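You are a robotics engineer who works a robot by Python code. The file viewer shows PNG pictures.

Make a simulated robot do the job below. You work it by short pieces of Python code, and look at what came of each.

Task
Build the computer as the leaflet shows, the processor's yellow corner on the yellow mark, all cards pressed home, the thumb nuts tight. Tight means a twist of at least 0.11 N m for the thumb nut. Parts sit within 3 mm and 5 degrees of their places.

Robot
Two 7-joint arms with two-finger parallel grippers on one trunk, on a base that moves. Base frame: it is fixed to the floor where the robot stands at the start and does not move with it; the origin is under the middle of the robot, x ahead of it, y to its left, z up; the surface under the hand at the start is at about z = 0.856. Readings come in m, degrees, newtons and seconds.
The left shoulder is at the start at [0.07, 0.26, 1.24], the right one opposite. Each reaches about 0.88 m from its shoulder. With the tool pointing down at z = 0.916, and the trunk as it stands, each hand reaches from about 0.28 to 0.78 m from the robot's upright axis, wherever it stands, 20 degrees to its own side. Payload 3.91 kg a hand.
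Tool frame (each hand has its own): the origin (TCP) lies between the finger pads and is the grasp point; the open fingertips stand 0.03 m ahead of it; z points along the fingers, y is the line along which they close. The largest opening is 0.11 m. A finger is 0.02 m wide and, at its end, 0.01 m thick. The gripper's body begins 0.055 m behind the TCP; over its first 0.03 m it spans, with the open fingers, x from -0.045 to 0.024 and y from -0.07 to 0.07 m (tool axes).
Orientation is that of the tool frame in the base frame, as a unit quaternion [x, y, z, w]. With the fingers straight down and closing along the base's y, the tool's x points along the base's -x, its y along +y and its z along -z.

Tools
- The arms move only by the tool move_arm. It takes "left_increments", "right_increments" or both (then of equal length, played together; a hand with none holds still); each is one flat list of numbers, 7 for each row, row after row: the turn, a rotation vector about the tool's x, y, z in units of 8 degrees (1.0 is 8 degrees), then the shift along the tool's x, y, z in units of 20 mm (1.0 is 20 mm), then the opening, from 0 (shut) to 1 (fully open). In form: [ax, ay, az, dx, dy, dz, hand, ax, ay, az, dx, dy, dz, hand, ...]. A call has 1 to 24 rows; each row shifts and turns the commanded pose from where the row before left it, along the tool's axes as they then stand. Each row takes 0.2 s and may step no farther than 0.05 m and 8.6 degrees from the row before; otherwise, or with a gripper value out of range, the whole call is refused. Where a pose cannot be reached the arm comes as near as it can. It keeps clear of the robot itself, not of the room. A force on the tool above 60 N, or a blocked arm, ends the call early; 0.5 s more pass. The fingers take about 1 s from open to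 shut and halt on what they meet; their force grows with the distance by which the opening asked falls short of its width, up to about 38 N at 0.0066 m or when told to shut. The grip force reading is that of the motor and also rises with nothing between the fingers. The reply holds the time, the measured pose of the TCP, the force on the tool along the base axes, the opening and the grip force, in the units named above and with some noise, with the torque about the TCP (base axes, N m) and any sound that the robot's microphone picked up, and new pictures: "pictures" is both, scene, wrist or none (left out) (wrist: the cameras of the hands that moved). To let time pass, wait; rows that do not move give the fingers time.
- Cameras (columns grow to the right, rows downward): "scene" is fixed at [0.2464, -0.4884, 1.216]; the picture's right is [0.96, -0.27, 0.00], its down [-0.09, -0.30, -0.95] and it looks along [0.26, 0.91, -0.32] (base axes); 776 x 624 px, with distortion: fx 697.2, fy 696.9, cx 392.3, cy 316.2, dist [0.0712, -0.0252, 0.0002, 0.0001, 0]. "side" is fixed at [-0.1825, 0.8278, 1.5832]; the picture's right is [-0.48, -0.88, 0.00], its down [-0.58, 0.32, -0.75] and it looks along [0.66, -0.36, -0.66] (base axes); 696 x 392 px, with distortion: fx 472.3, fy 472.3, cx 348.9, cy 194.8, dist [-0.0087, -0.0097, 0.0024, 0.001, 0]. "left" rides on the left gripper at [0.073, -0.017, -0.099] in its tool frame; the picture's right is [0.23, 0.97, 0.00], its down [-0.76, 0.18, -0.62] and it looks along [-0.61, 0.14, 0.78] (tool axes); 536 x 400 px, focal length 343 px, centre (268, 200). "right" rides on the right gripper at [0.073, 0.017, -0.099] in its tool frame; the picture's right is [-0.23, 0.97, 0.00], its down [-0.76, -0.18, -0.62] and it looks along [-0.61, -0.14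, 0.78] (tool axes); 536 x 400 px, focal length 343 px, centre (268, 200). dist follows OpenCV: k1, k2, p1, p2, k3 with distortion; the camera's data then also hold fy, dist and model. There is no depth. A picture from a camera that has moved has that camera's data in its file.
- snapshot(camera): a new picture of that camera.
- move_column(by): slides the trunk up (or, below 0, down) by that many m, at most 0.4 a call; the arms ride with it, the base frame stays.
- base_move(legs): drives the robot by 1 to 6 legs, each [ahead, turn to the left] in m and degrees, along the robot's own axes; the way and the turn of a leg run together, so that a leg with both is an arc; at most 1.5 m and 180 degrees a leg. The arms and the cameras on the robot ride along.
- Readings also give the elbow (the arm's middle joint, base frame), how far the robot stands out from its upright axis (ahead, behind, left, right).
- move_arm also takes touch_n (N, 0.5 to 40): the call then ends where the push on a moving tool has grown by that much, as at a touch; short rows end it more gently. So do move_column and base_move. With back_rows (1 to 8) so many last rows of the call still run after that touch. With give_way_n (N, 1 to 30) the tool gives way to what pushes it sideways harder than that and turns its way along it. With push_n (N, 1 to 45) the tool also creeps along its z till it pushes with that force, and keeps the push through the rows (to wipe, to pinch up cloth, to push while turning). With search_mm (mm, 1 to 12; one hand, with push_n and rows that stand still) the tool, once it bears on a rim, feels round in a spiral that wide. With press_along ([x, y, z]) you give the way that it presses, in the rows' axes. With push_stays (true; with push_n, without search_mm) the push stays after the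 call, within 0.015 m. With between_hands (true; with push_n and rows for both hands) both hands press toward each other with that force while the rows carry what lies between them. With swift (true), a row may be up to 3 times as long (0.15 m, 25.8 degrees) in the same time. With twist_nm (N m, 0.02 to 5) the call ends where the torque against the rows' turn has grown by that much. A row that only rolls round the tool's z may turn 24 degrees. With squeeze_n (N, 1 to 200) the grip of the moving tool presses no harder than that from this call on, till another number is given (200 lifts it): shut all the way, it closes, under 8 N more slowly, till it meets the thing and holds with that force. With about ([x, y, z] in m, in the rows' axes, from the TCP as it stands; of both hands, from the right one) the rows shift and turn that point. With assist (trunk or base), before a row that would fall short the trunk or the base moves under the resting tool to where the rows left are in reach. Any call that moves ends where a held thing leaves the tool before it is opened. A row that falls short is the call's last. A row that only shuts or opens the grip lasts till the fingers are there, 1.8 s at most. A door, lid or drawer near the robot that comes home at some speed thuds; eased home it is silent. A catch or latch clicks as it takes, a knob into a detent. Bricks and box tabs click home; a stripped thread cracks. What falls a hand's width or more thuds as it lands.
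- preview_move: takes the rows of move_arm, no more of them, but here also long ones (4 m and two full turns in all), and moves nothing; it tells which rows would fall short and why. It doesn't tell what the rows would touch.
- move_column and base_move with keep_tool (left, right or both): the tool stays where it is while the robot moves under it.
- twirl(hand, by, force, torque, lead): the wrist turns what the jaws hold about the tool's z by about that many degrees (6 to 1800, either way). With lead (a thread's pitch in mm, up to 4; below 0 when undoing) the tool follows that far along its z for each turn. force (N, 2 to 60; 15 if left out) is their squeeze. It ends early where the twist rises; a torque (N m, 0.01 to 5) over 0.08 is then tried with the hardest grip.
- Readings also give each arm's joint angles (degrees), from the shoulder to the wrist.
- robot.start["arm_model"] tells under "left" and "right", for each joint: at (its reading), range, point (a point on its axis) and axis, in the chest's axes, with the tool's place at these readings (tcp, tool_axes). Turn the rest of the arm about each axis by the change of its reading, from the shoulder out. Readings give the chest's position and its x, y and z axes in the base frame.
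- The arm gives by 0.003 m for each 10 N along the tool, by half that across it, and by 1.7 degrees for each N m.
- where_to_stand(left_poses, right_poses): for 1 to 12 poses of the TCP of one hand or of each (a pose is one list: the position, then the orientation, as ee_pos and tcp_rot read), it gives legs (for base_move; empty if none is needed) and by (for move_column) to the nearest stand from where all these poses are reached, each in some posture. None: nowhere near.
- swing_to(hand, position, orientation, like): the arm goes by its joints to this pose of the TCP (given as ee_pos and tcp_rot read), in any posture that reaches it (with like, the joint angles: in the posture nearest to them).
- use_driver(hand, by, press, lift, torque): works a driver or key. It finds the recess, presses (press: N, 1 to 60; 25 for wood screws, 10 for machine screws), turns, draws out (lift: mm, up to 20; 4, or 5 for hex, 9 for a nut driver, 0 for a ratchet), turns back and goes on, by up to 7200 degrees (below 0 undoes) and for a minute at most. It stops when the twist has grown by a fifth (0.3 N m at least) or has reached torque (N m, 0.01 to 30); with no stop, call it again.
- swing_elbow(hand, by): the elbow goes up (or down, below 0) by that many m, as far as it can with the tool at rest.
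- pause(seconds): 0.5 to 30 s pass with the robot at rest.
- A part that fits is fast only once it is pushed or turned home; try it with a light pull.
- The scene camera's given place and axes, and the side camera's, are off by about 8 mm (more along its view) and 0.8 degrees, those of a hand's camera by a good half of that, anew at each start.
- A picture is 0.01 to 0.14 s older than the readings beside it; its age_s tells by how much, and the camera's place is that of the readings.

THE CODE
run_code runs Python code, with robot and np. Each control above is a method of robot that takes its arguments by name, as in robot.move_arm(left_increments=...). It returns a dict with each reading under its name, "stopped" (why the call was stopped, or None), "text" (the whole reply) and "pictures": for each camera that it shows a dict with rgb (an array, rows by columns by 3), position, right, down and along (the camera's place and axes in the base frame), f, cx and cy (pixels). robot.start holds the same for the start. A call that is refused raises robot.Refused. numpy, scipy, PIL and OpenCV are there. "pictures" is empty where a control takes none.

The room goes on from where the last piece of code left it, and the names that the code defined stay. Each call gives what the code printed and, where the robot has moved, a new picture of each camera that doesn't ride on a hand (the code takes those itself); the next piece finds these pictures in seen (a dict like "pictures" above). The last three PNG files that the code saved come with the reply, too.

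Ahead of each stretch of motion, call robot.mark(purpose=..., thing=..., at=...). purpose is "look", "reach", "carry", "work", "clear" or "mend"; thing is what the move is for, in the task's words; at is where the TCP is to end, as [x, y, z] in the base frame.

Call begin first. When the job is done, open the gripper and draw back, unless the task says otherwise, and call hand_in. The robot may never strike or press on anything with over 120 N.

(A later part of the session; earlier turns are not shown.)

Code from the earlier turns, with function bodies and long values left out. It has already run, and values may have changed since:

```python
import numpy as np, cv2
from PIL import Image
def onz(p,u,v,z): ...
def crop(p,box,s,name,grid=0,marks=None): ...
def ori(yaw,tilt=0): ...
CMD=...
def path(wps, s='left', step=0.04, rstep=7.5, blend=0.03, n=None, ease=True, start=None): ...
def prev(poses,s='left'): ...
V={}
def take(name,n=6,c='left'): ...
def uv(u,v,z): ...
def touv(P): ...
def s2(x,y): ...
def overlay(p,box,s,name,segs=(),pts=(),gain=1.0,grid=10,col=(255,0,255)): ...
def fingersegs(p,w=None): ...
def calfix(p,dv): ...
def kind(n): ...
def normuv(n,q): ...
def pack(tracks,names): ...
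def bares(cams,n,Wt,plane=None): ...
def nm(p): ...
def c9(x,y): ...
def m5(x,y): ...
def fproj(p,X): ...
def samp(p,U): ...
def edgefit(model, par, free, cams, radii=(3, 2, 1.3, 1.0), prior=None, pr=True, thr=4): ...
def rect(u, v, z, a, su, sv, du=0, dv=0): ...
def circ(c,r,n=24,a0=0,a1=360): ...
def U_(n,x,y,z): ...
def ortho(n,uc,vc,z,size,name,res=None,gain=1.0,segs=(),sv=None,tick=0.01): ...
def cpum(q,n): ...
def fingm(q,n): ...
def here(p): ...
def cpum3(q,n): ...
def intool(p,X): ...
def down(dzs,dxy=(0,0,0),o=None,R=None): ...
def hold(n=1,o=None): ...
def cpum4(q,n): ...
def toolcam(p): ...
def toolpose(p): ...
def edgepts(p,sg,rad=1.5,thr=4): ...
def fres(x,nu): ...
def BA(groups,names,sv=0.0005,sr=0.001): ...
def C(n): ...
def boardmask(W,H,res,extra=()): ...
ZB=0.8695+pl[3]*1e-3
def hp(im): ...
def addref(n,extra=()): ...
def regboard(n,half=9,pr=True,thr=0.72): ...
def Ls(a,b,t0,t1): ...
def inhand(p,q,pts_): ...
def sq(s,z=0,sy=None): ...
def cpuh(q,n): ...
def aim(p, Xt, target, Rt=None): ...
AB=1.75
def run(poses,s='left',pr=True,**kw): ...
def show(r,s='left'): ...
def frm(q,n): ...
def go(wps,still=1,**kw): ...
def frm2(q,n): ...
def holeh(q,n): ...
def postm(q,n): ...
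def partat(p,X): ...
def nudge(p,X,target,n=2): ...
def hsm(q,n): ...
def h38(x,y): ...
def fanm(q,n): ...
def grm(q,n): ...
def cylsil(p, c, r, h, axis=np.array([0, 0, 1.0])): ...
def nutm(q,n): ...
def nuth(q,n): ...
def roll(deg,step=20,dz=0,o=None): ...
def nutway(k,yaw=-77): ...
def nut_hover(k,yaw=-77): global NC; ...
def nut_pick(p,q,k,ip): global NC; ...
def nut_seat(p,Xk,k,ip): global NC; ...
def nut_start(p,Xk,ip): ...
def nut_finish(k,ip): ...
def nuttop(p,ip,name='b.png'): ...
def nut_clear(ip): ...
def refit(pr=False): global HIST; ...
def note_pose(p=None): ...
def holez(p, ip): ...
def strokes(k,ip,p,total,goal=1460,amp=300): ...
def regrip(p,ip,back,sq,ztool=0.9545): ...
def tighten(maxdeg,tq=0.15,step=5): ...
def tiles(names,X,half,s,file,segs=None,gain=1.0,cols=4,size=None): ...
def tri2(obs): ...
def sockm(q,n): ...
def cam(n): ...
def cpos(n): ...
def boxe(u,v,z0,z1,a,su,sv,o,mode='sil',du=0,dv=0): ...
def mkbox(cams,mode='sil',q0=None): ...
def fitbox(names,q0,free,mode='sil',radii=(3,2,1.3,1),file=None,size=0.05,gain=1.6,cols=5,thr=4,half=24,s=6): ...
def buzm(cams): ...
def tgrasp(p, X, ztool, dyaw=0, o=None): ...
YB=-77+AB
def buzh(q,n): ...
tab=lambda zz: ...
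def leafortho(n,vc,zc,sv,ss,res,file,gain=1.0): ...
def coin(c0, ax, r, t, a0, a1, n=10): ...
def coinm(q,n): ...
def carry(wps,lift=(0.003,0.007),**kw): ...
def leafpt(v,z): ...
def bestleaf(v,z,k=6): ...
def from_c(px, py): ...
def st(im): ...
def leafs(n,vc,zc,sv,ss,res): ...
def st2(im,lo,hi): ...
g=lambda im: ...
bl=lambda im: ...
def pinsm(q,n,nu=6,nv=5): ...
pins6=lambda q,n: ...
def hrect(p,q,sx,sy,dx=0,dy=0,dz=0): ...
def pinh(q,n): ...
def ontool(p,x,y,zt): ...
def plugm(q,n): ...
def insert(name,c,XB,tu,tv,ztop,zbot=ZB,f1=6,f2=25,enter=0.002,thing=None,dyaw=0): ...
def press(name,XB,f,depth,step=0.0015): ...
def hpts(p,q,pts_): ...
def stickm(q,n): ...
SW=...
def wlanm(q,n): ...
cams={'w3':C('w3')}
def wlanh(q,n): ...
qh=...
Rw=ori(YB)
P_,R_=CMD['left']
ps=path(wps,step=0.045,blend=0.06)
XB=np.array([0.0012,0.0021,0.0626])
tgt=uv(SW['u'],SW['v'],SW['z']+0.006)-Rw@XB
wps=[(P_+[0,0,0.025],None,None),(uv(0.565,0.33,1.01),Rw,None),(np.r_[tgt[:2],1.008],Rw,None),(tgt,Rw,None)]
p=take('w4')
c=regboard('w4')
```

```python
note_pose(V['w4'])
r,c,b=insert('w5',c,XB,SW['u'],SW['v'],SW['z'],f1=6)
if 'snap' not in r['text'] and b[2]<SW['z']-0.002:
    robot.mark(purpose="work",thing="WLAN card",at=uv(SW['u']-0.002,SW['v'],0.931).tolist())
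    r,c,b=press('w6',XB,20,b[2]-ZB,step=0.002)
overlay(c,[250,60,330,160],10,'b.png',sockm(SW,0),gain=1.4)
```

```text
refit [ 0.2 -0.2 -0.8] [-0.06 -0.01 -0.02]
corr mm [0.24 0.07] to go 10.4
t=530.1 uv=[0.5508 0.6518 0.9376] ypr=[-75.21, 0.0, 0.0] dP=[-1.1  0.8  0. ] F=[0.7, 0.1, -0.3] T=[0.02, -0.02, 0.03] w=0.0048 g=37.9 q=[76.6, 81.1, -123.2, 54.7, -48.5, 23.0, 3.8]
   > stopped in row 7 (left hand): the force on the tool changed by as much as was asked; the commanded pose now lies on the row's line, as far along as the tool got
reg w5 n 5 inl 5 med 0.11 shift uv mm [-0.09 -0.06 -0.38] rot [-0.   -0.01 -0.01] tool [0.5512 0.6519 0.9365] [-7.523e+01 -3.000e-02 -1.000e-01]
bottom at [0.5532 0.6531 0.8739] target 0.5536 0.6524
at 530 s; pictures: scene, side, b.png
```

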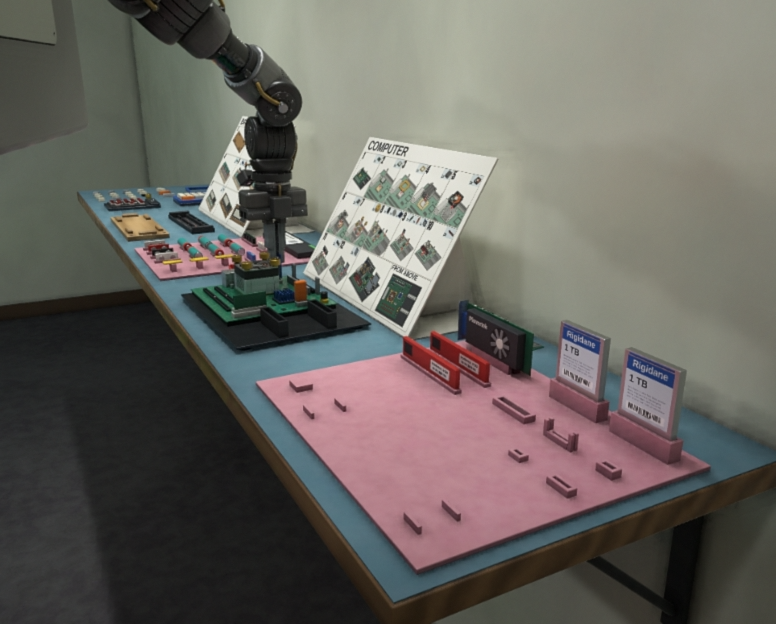

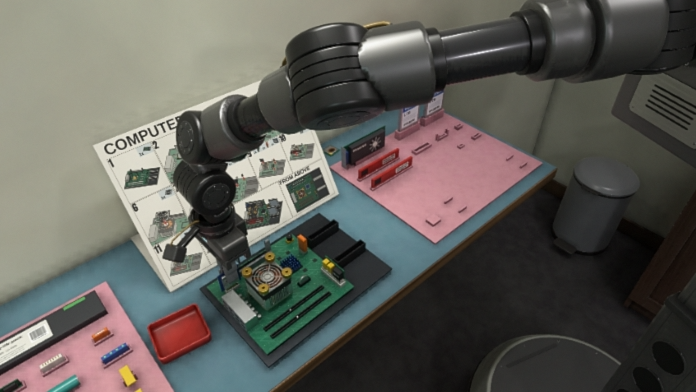

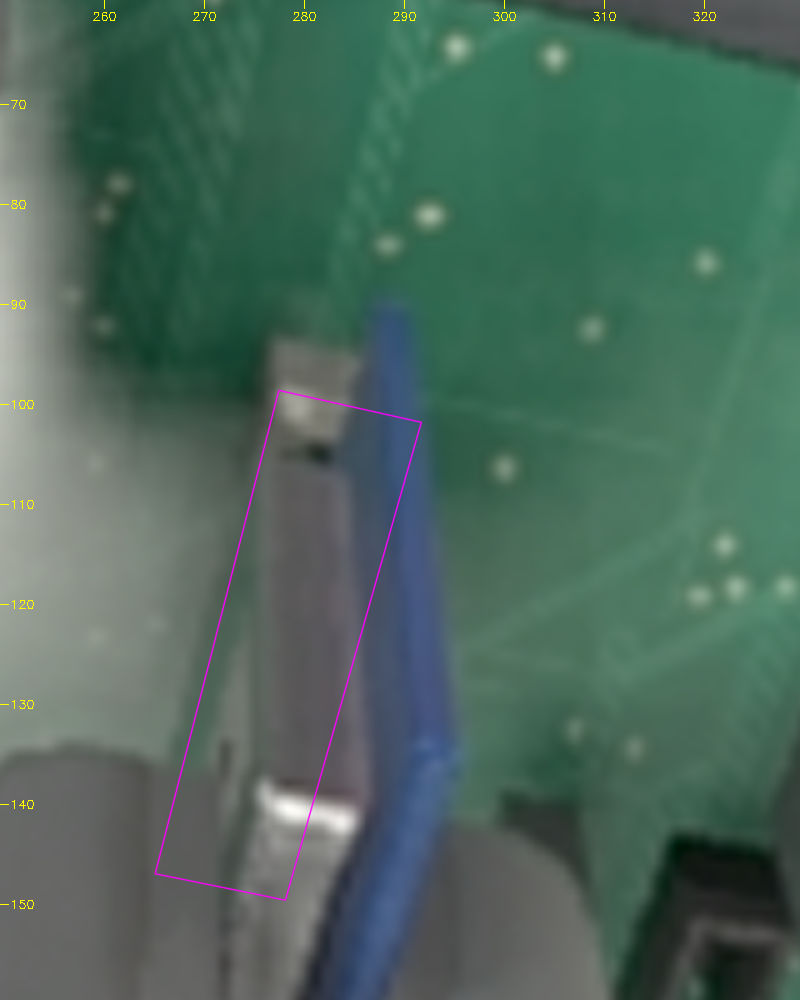

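```python
robot.mark(purpose="work",thing="WLAN card",at=uv(SW['u']-0.002,SW['v'],0.931).tolist())
r=run(down([0.0003,0.001]+[0.0015]*7,dxy=uv(0.0003,-0.0005,0)),touch_n=14)
p=take('w6'); c=regboard('w6'); print('bottom at',partat(c,XB).round(4))
overlay(c,[250,60,330,160],10,'b.png',sockm(SW,0),gain=1.4)
```

```text
t=532.7 uv=[0.5513 0.6502 0.9323] ypr=[-75.21, 0.16, 0.02] dP=[-1.  -0.4  0. ] F=[-1.1, -0.1, 4.1] T=[-0.05, 0.04, -0.02] w=0.0048 g=38.5 q=[75.1, 80.7, -123.0, 54.4, -47.0, 23.3, 4.6]
   > heard: snap
   > stopped in row 9 (left hand): the force on the tool changed by as much as was asked; the commanded pose now lies on the row's line, as far along as the tool got
regboard: too few 4
bottom at [0.5541 0.652  0.8696]
at 533 s; pictures: scene, side, b.png
```

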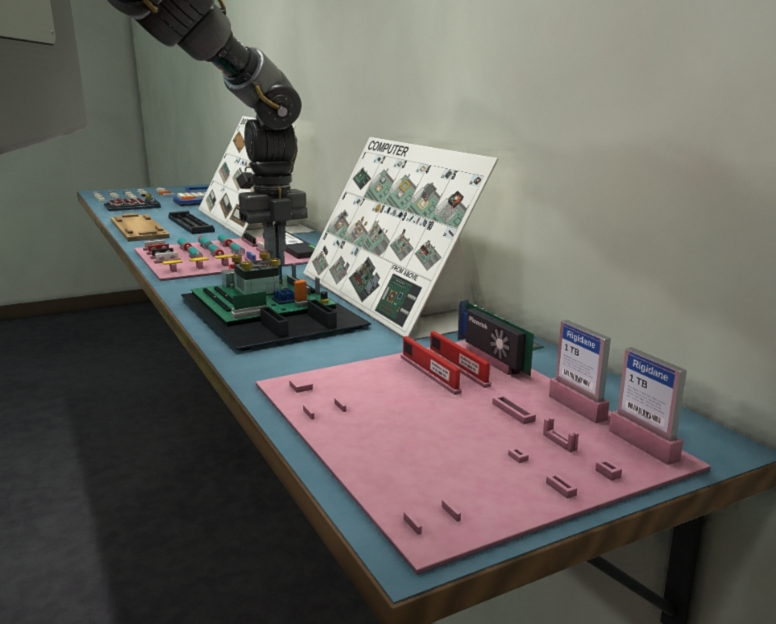

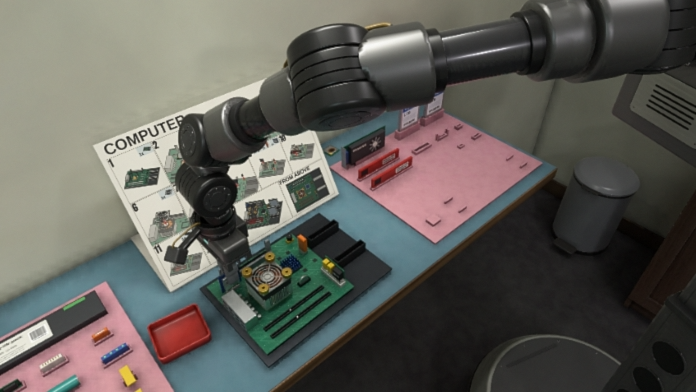

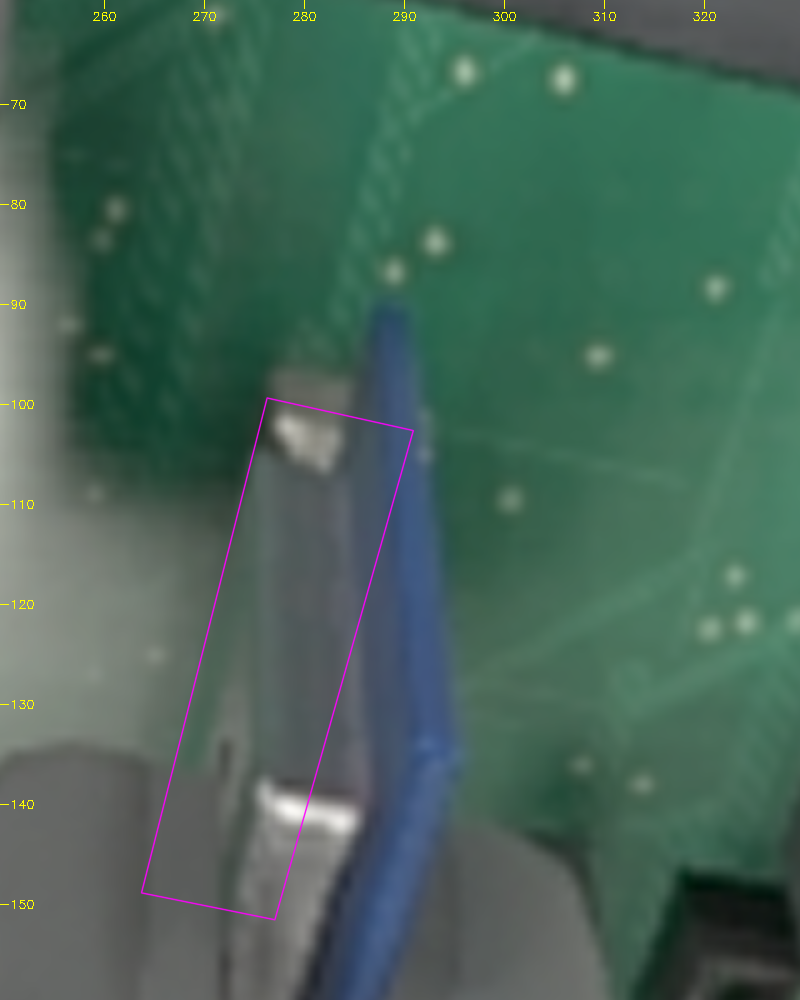

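```python
print('slot A key',tri2([('b1',189.5,72.7),('kD3',224.5,47),('w4',66.7,153.5)]))
print('slot B key',tri2([('b1',160.7,67.5),('kD3',224,4.3),('w4',29,146.7),('v3',57.3,131)]))
vr=['b1','b2','kB3','kD3','w4','t3','v3','k8','kB8','kC8','kD8','g6']
tiles(vr,uv(0.433,0.595,0.872),45,4,'a.png',cols=4,gain=1.6,size=0.17)
tiles(['c1','c2','m1','m2','m3','kB1','kC1','k1','f1','high','scene_s8','side'],uv(0.617,0.188,0.872),45,4,'b.png',cols=4,gain=1.3,size=0.18)
```

```text
[0.4433 0.6015 0.8731] [('b1', [-0.2, -0.2]), ('kD3', [-0.3, 0.4]), ('w4', [0.0, -0.2])]
slot A key [0.44333445 0.60146259 0.87310228]
[0.4232 0.6007 0.8732] [('b1', [-0.3, -0.4]), ('kD3', [-1.0, 0.0]), ('w4', [-0.2, -0.1]), ('v3', [-0.6, -0.6])]
slot B key [0.42319409 0.60070553 0.87315494]
at 533 s; pictures: a.png, b.png
```

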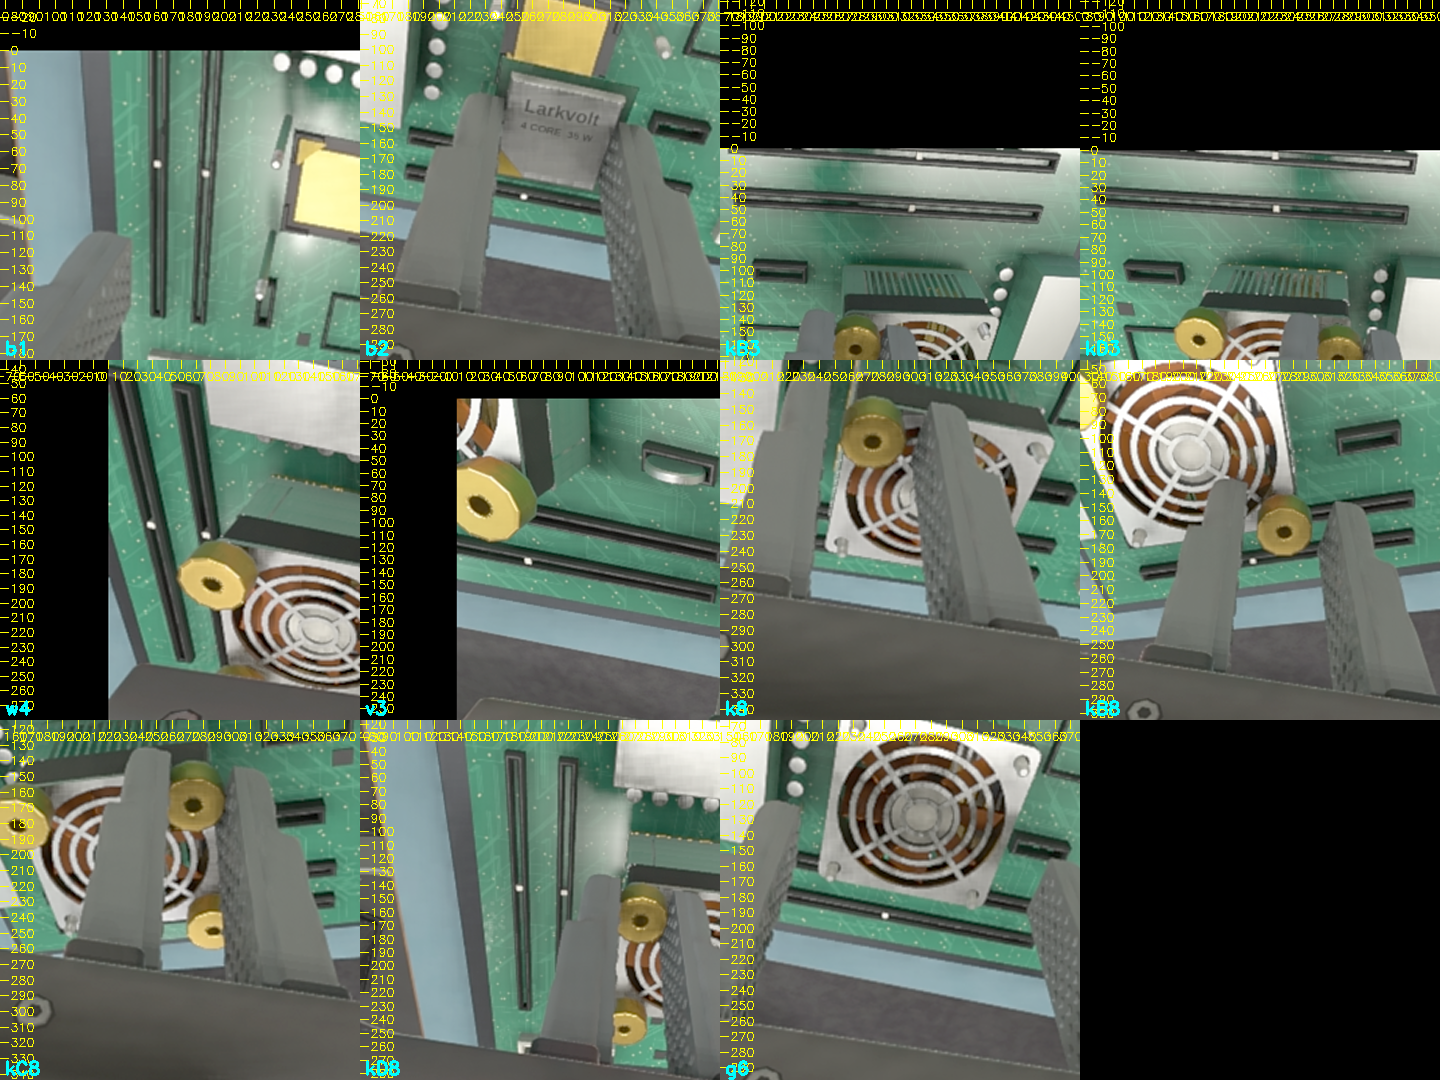

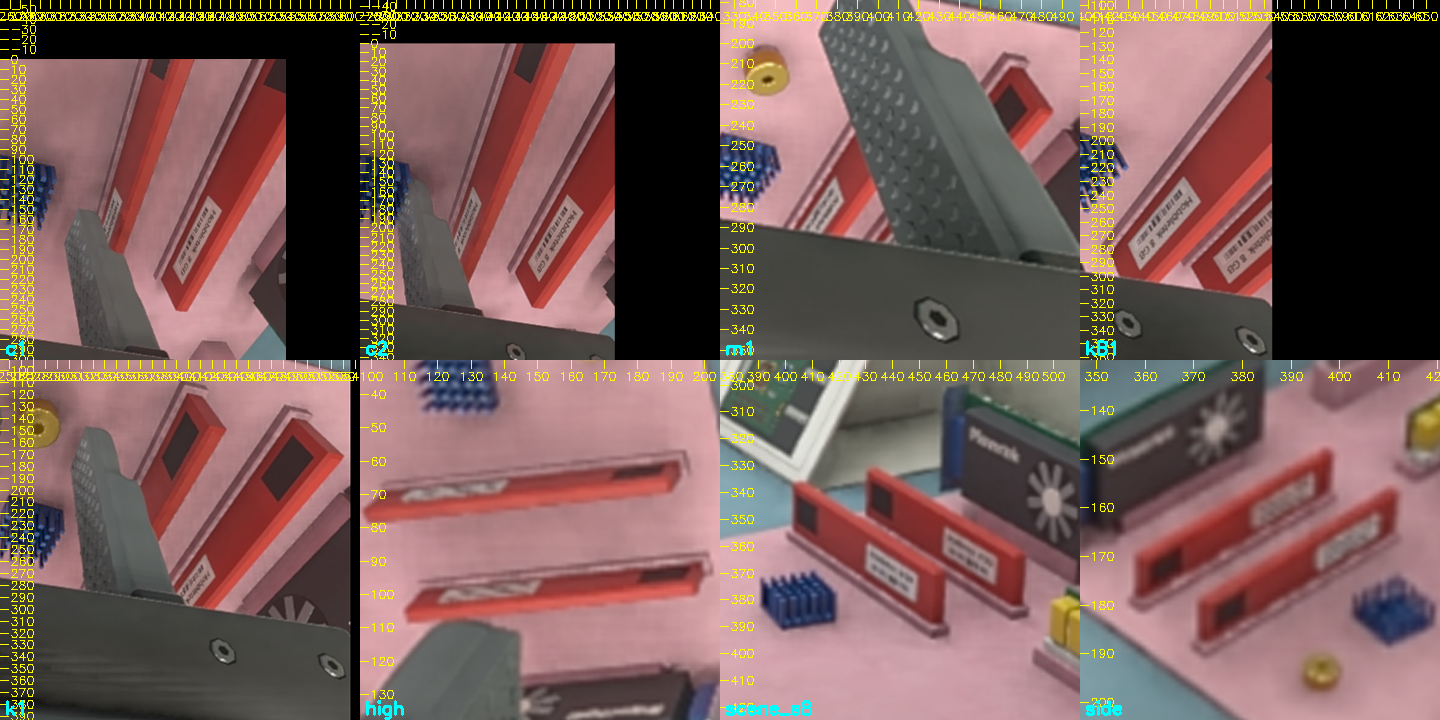

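```python
print(U_('kD3',77,35,0.8732),U_('kD3',330,52,0.8732),U_('kD8',184,42,0.8732),U_('kD8',191,231,0.8732))
vr=['b1','kB3','kD3','w4','t3','v3','kD8','c3']
RA=fitbox(vr,dict(u=0.4436,v=0.5915,z0=ZB,z=0.8732,a=AB,su=0.0068,sv=0.138),['u','v','z','su','sv','a'],radii=(3,2,1.3,1),file='a.png',size=0.17,gain=1.6,cols=4,half=45,s=4)
RB=fitbox(['b1','w4','t3','v3','kD8','c3','kD3','kB8'],dict(u=0.4235,v=0.5908,z0=ZB,z=0.8732,a=AB,su=0.0068,sv=0.138),['u','v','z','su','sv','a'],radii=(3,2,1.3,1))
vm=['c1','c2','k1','kB1','high','scene_s8']
R1=fitbox(vm,dict(u=0.595,v=0.1885,z0=0.861,z=0.886,a=0,su=0.007,sv=0.133),['u','v','z','su','sv'],radii=(4,3,2,1.3),file='b.png',size=0.17,gain=1.3,cols=3,half=60,s=4)
R2=fitbox(vm,dict(u=0.640,v=0.1885,z0=0.861,z=0.886,a=0,su=0.007,sv=0.133),['u','v','z','su','sv'],radii=(4,3,2,1.3),file='c.png',size=0.17,gain=1.3,cols=3,half=60,s=4)
```

```text
[0.4439 0.5252 0.8732] [0.4407 0.6579 0.8732] [0.424  0.6575 0.8732] [0.4282 0.527  0.8732]
{'u': 0.4434, 'v': 0.591, 'z': 0.873, 'su': 0.0072, 'sv': 0.1379, 'a': 1.7} n 1560 med 0.14
{'u': 0.4233, 'v': 0.5905, 'z': 0.8722, 'su': 0.0074, 'sv': 0.1382, 'a': 1.69} n 1502 med 0.15
{'u': 0.5936, 'v': 0.1882, 'z': 0.8879, 'su': 0.0053, 'sv': 0.1333} n 926 med 0.41
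{'u': 0.637, 'v': 0.1889, 'z': 0.8904, 'su': 0.0025, 'sv': 0.1356} n 874 med 0.4
at 533 s; pictures: a.png, b.png, c.png
```

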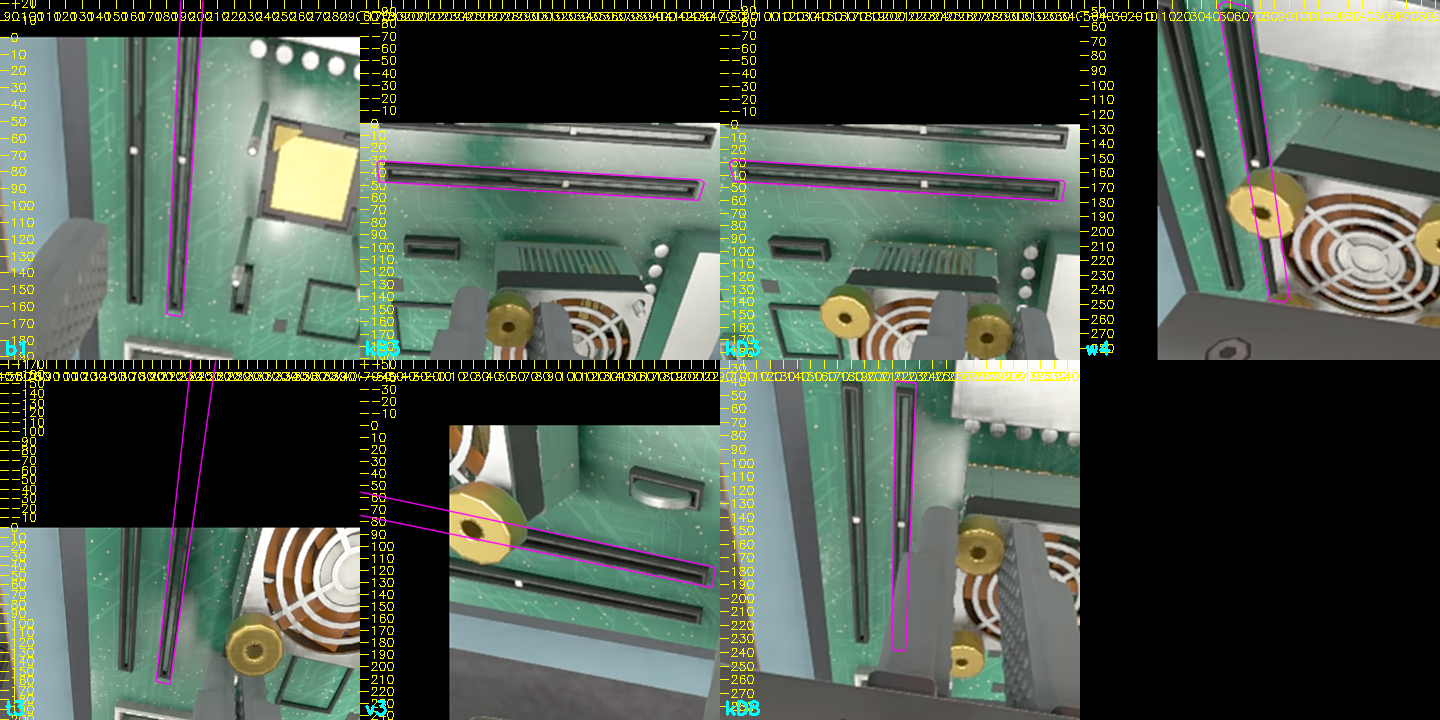

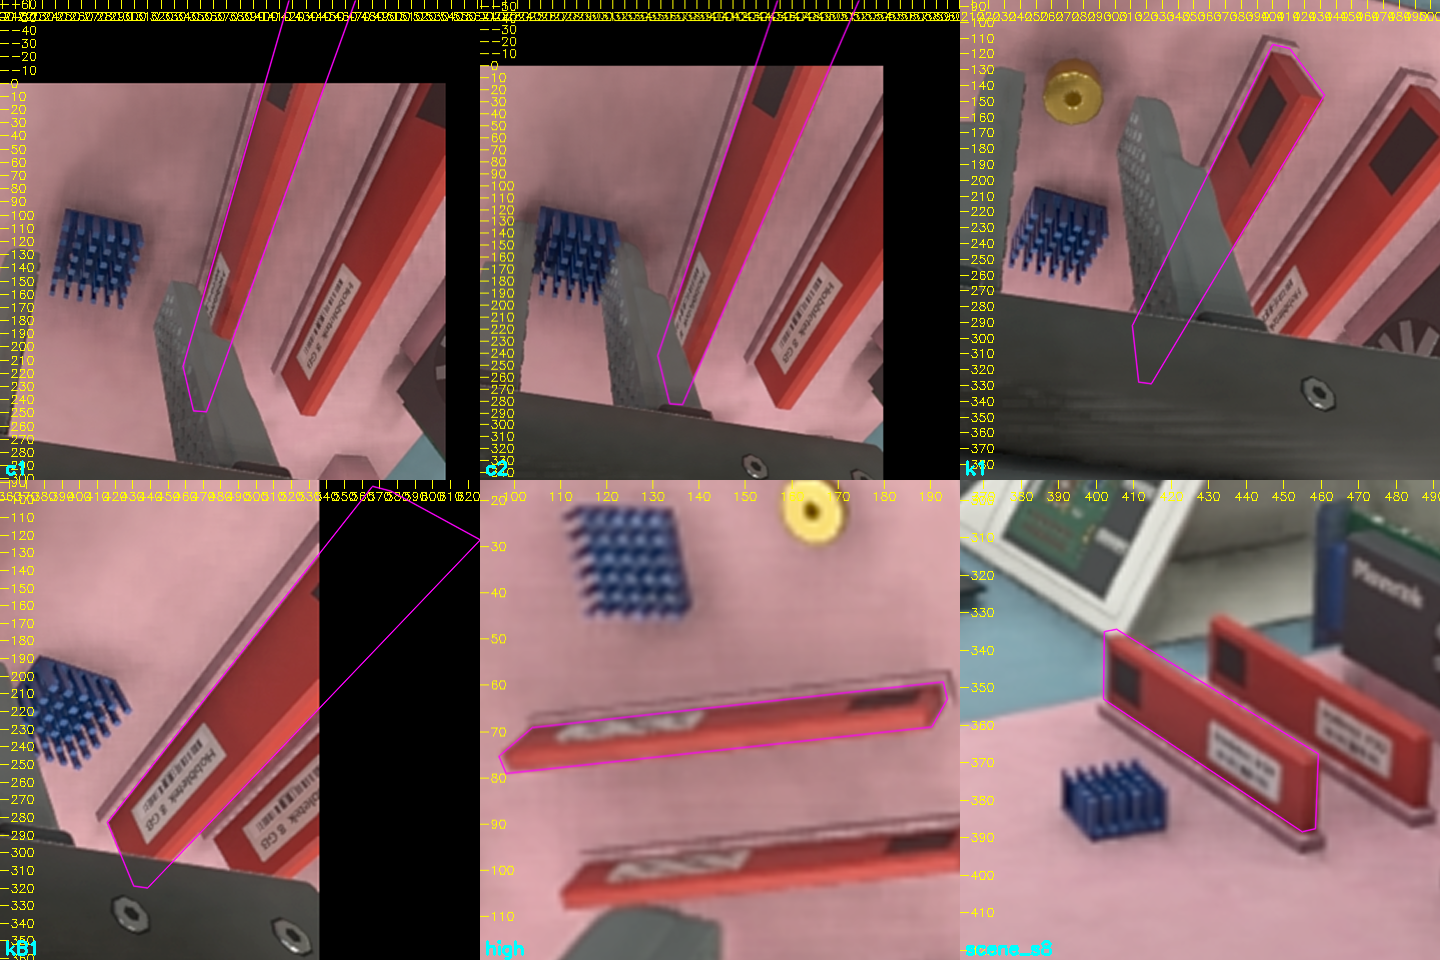

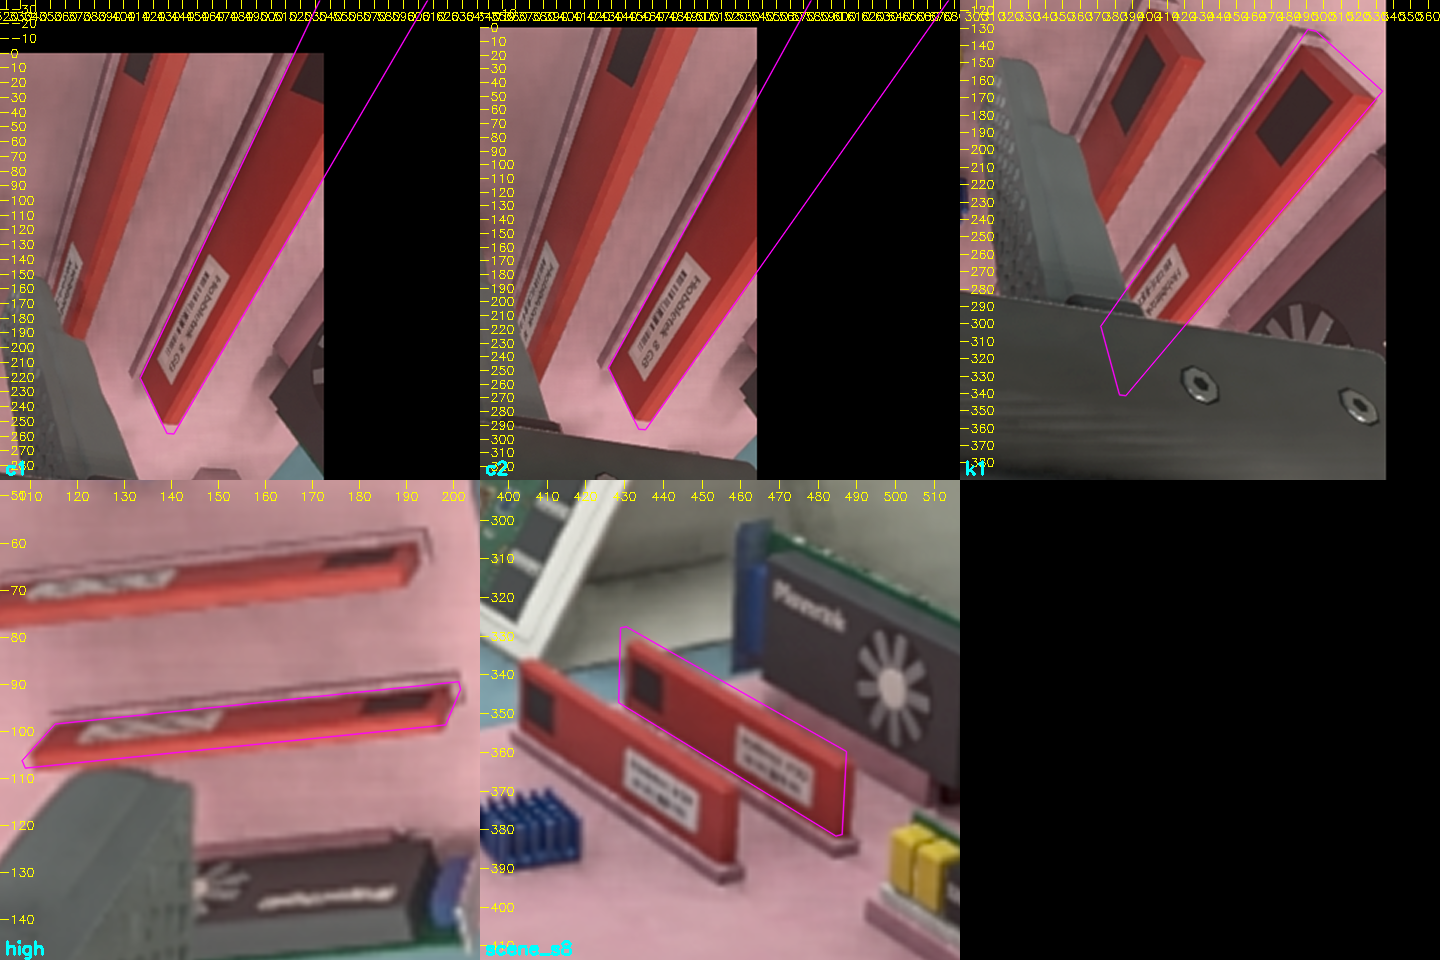

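```python
def onx(p,x,y,xt):
    P_,R_=p['tool']; o=np.array(p['position']); d=onz(p,x,y,0.8)-o
    ot=(o-P_)@R_; dt=d@R_; return ((ot+dt*(xt-ot[0])/dt[0])*1e3).round(1)
c=C('w4'); print('w/2',2.4)
for x,y in [(243,150),(240,168),(233,171),(226,215),(217.5,256),(306,145),(311,178),(325,187),(334,230),(345,277)]: print((x,y),onx(c,x,y,0.008))
robot.mark(purpose="clear",thing="WLAN card",at=uv(SW['u'],SW['v'],0.98).tolist())
run(hold(1,0.11))
HIST=[]; note_pose()
P_,R_=CMD['left']
robot.mark(purpose="reach",thing="memory stick",at=uv(0.594,0.191,0.901).tolist())
wps=[(P_+[0,0,0.055],None,0.11),(uv(0.565,0.40,0.985),ori(-77),0.2),(uv(0.594,0.191,0.975),ori(-77),0.2),(uv(0.594,0.191,0.930),ori(-77),0.2)]
prev(path(wps,step=0.045,blend=0.06))
go(wps,still=2)
p=take('r1'); here(p); note_pose(p)
c=C('r1')
overlay(c,[0,0,536,400],2.4,'a.png',mkbox({'r1':c},'all',R1)(R1,'r1'),grid=50)
```

```text
w/2 2.4
(243, 150) [  8.  -14.4  17.9]
(240, 168) [  8.  -14.7   5. ]
(233, 171) [  8.  -17.    2.2]
(226, 215) [  8.  -17.2 -21.7]
(217.5, 256) [  8.  -17.8 -38.4]
(306, 145) [ 8.  12.8 32.7]
(311, 178) [ 8.  12.6  7.4]
(325, 187) [ 8.  17.6  3.2]
(334, 230) [  8.   17.6 -20. ]
(345, 277) [  8.   17.9 -38.8]
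t=534.0 uv=[0.5517 0.6512 0.9308] ypr=[-75.21, 0.09, -0.07] dP=[-0.5  0.7 -1.5] F=[-0.7, -0.3, -0.6] T=[0.02, -0.02, 0.02] w=0.0124 g=0.1 q=[75.0, 80.6, -123.0, 54.2, -47.0, 23.4, 4.6]
refit [-0.5  0.7 -1.5] [0.13 0.1  0.06]
every row is in reach
t=537.4 uv=[0.5936 0.1907 0.9313] ypr=[-76.93, 0.07, 0.09] dP=[-0.4 -0.3  1.3] F=[0.5, 0.7, -0.1] T=[0.03, 0.0, -0.03] w=0.0218 g=0.0 q=[80.5, 49.0, -112.0, 98.4, -61.8, -10.3, 67.1]
tool uv [0.5939 0.1911 0.931 ] [-7.693e+01  3.000e-02  1.100e-01] err vs cmd (uv mm) [-0.1  0.1  1. ]
refit [0.  0.1 0.7] [-0.03 -0.07  0.01]
at 537 s; pictures: scene, side, a.png
```

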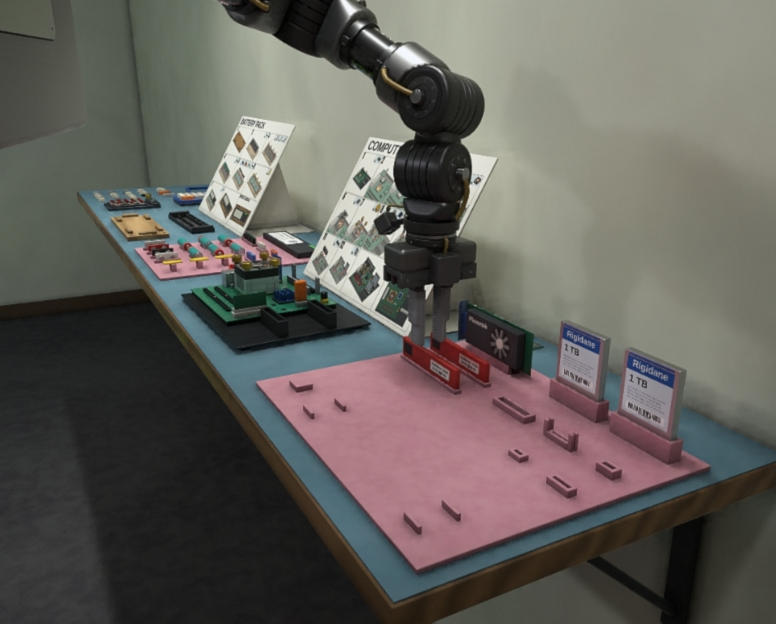

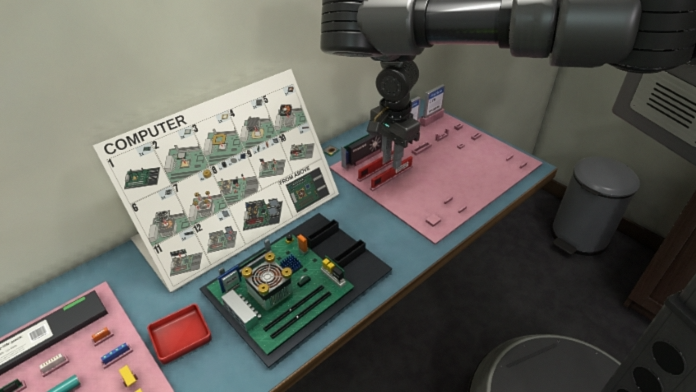

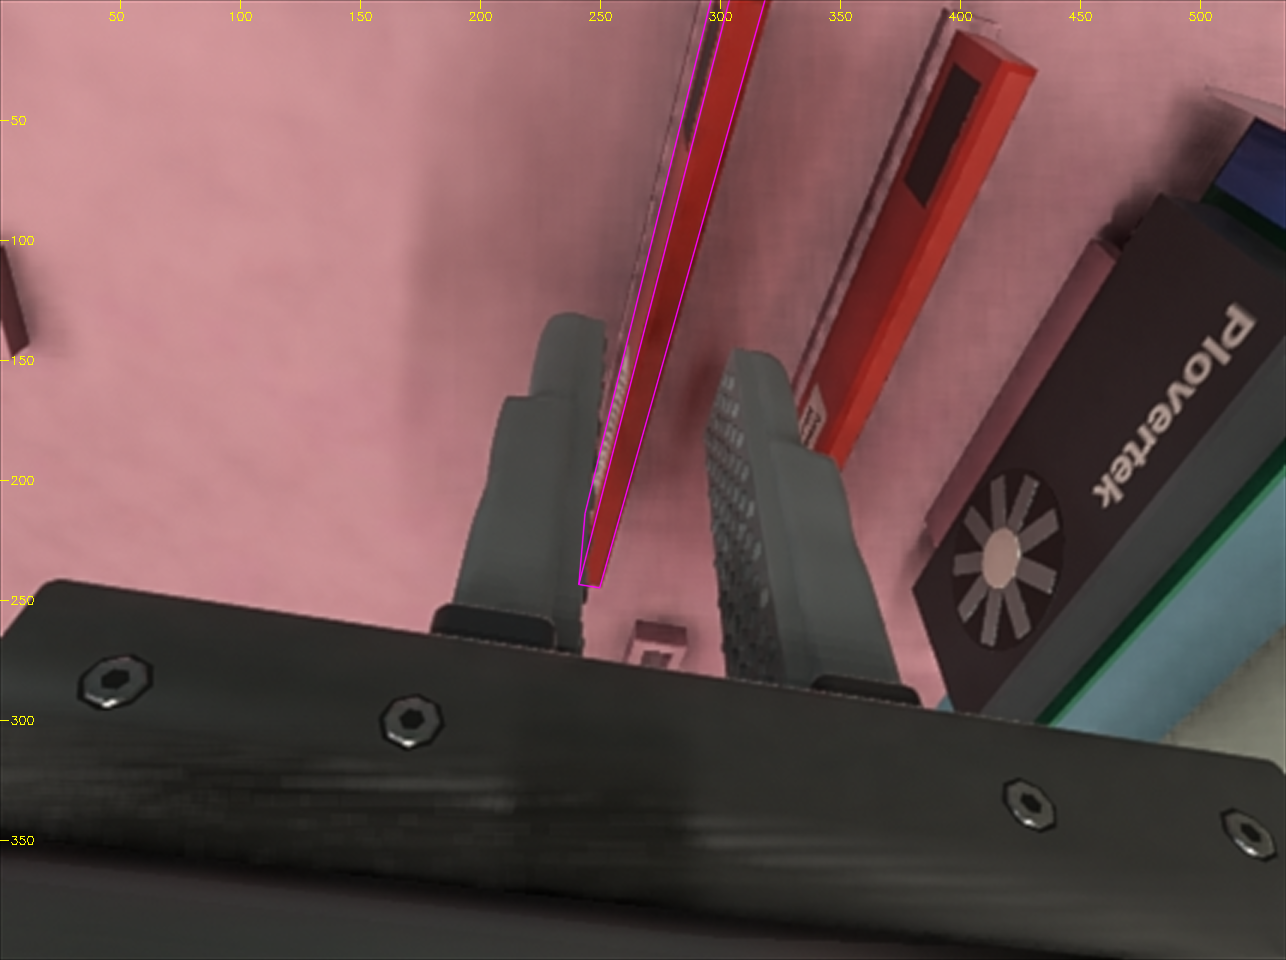

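```python
print('R2 near top',tri2([('r1',431.5,29.3),('k1',530.5,170.5),('scene_s8',433.3,331.3)]))
print('R2 far top',tri2([('c1',436,252),('c2',455,287),('scene_s8',489,363)]))
print('R1 far top',tri2([('r1',250,244),('scene_s8',459.3,368)]))
print('R1 near top',tri2([('k1',433,147),('scene_s8',405.5,336)]))
a=overlay(c,[225,180,285,260],7,'t.png',gain=1.4); b=overlay(c,[275,0,335,80],7,'t.png',gain=1.4); d=overlay(c,[380,0,440,80],7,'t.png',gain=1.4)
import os; os.remove('t.png')
Image.fromarray(np.hstack([a,b,d])).save('a.png')
def topm(q,n):
    t=rect(q['u'],q['v'],q['z'],q['a'],q['su'],q['sv']); return [[t[1],t[2]],[t[0]+(t[1]-t[0])*.3,t[1]],[t[3],t[0]+(t[3]-t[0])*.05]]
q=edgefit(topm,dict(u=0.5938,v=0.1885,z=0.8875,a=0,su=0.006,sv=0.133),['u','v','a','su'],{'r1':c},radii=(2,1.3,1))
```

```text
[0.642  0.2528 0.886 ] [('r1', [-0.4, -1.4]), ('k1', [-2.3, -0.7]), ('scene_s8', [0.7, -0.5])]
R2 near top [0.64196818 0.25275492 0.88600225]
[0.6411 0.1206 0.8857] [('c1', [-0.9, 0.7]), ('c2', [0.5, -1.1]), ('scene_s8', [0.1, -0.2])]
R2 far top [0.64112627 0.12056473 0.88574121]
[0.5965 0.1214 0.8873] [('r1', [-0.1, -0.1]), ('scene_s8', [0.0, -0.0])]
R1 far top [0.59652284 0.12136348 0.88726696]
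[0.5969 0.254  0.8861] [('k1', [-1.8, -1.3]), ('scene_s8', [0.5, -0.4])]
R1 near top [0.59687906 0.25400152 0.8860843 ]
{'u': 0.5938, 'v': 0.1881, 'a': -0.28, 'su': 0.0063} n 251 med 0.11
at 537 s; pictures: a.png
```

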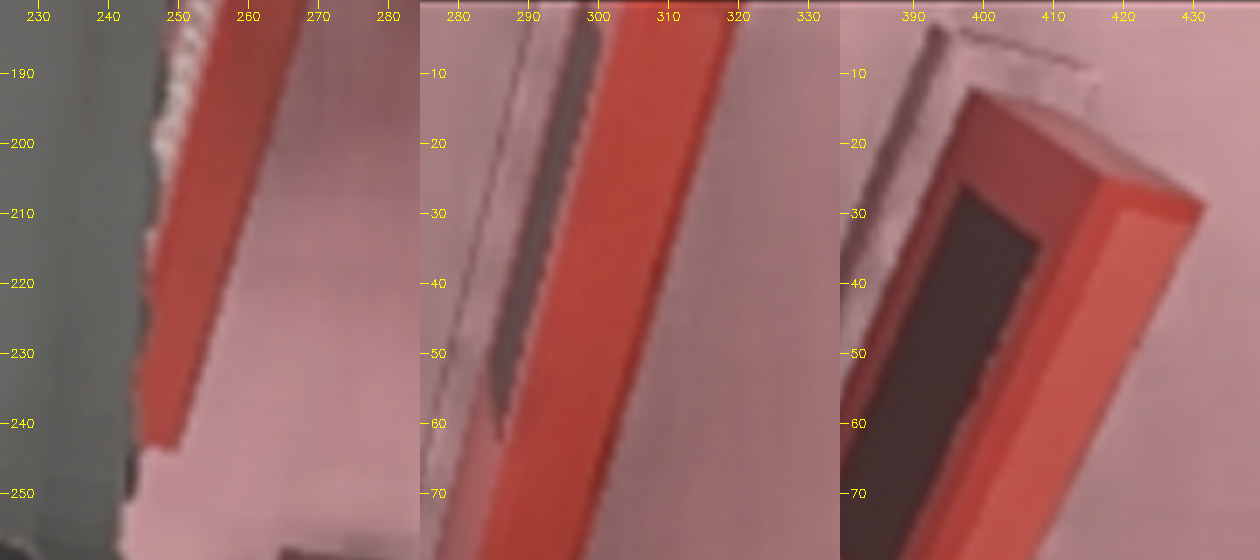

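```python
def onu(p,x,y,u0):
    o=touv(np.array(p['position'])); d=touv(onz(p,x,y,0.8))-o; return (o+d*(u0-o[0])/d[0]).round(4)
for nm,x,y in [('end bottom',398.3,12.2),('end top',416.7,24.5),('patch tn',408.3,34.3),('patch bn',397.2,25.3),('patch bf',376.7,74),('patch tf',385,86.3),('label tn',341,160.5)]: print(nm,onu(c,x,y,0.6356))
c1=C('c1')
for nm,x,y in [('far bottom',411.5,220),('far top',426.5,250),('label tn',471.5,150),('label bn',458.5,137),('label tf',432.5,225),('label bf',423,208),('patch bf',513,24.5)]: print(nm,onu(c1,x,y,0.6350))
print('R1 patch tf',onu(c,286.2,62.5,0.5906))
run(tgrasp(c,uv(0.5938,0.1877+0.003,0.8865),0.014,dyaw=-0.3))
r=run(hold(1,0.0))
p=take('r2'); here(p); note_pose(p)
overlay(C('r2'),[0,0,536,400],2.4,'a.png',grid=50,gain=1.2)
```

```text
end bottom [0.6356 0.2527 0.8631]
end top [0.6356 0.2527 0.8869]
patch tn [0.6356 0.2483 0.8833]
patch bn [0.6356 0.2484 0.8681]
patch bf [0.6356 0.2271 0.8683]
patch tf [0.6356 0.2268 0.8834]
label tn [0.6356 0.1791 0.8697]
far bottom [0.635  0.1228 0.8627]
far top [0.635  0.1231 0.8867]
label tn [0.635  0.1805 0.8808]
label bn [0.635  0.1801 0.8681]
label tf [0.635  0.1362 0.8814]
label bf [0.635  0.1361 0.8676]
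patch bf [0.635  0.2281 0.8676]
R1 patch tf [0.5906 0.228  0.8873]
move uv mm [ -0.1  -0.4 -30.5]
t=538.5 uv=[0.5941 0.1898 0.9016] ypr=[-76.93, 0.07, 0.09] dP=[ 0.3 -0.8  1.4] F=[-0.2, 0.2, 0.6] T=[-0.02, -0.01, 0.01] w=0.0218 g=0.1 q=[76.7, 47.3, -112.2, 94.4, -58.5, -11.3, 64.7]
t=539.3 uv=[0.5941 0.1898 0.9014] ypr=[-77.09, 0.09, -0.07] dP=[ 0.3 -0.8  1.2] F=[-0.2, -0.3, 0.5] T=[0.03, 0.01, -0.04] w=0.005 g=38.4 q=[76.7, 47.3, -112.2, 94.3, -58.5, -11.3, 64.6]
tool uv [0.5943 0.1901 0.9006] [-7.699e+01  3.000e-02 -4.000e-02] err vs cmd (uv mm) [ 0.4 -0.6  0.4]
refit [ 0.3 -0.2  0.1] [-0.01  0.03  0.07]
at 539 s; pictures: scene, side, a.png
```

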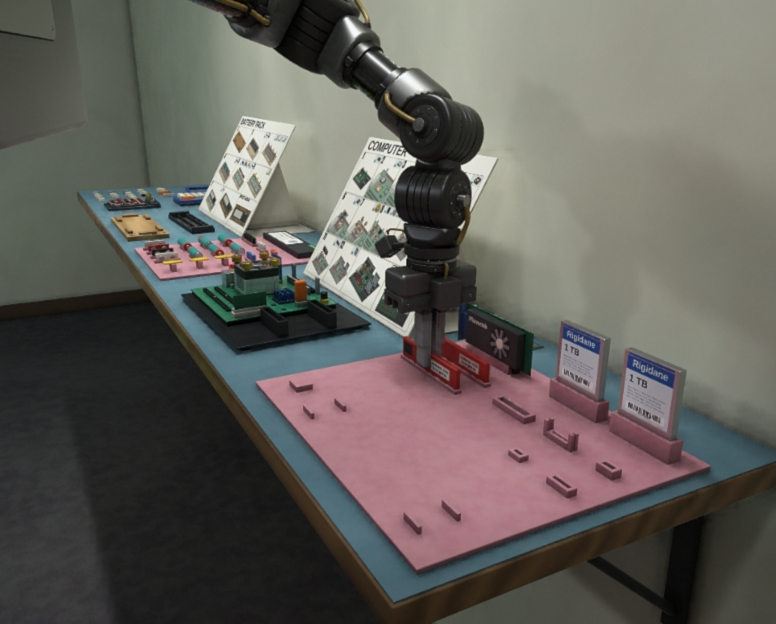

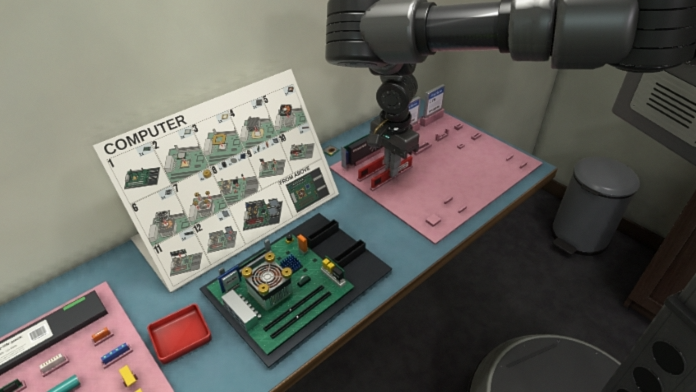

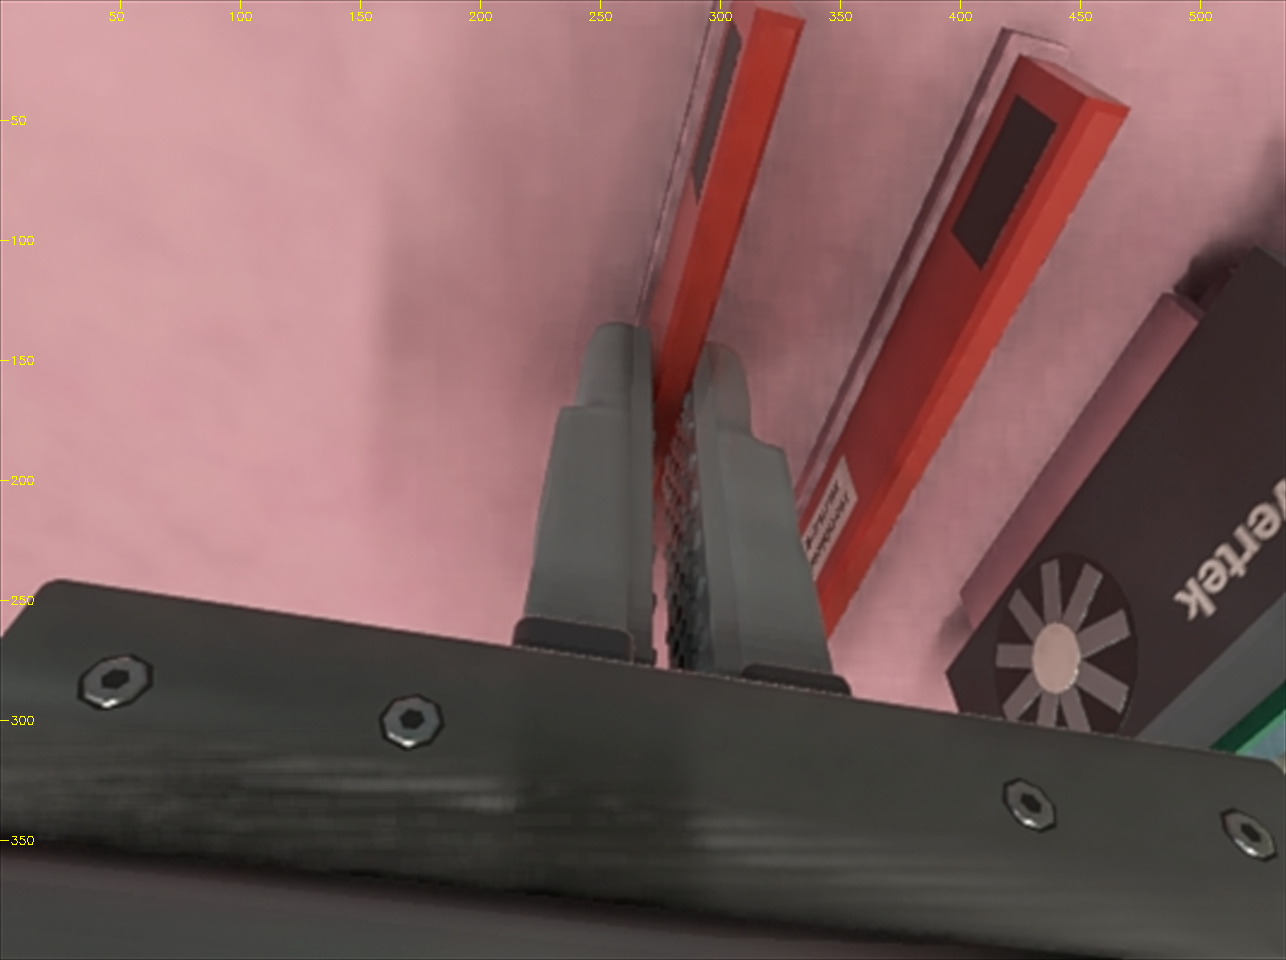

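```python
cams={'r2':C('r2')}
def ramh(q,n):
    p=cams[n]; L=0.0661; t=q['t']/2
    return [hpts(p,q,[[L,t,0.0008],[0.014,t,0.0008]]),hpts(p,q,[[L,-t,0.0008],[0.014,-t,0.0008]]),hpts(p,q,[[L,-t,0.0008],[L,t,0.0008]]),hpts(p,q,[[L,-t,0.024],[0.02,-t,0.024]])]
qh=edgefit(ramh,dict(x=-0.0024,y=0.0001,z=0.0143,t=0.0062,a=0,ax=0,ay=0),['x','y','a','t','ax'],cams,radii=(3,2,1.3,1),thr=3)
overlay(cams['r2'],[260,0,350,150],7,'b.png',ramh(qh,'r2'),gain=1.3)
qh1=dict(qh); HB=0.0307
XB=np.array([qh['x'],qh['y'],0.0143+HB]); print(XB)
```

```text
{'x': -0.0026, 'y': 0.0002, 'a': 0.12, 't': 0.0063, 'ax': 1.05} n 219 med 0.08
[-0.0026009   0.00021639  0.045     ]
at 539 s; pictures: b.png
```

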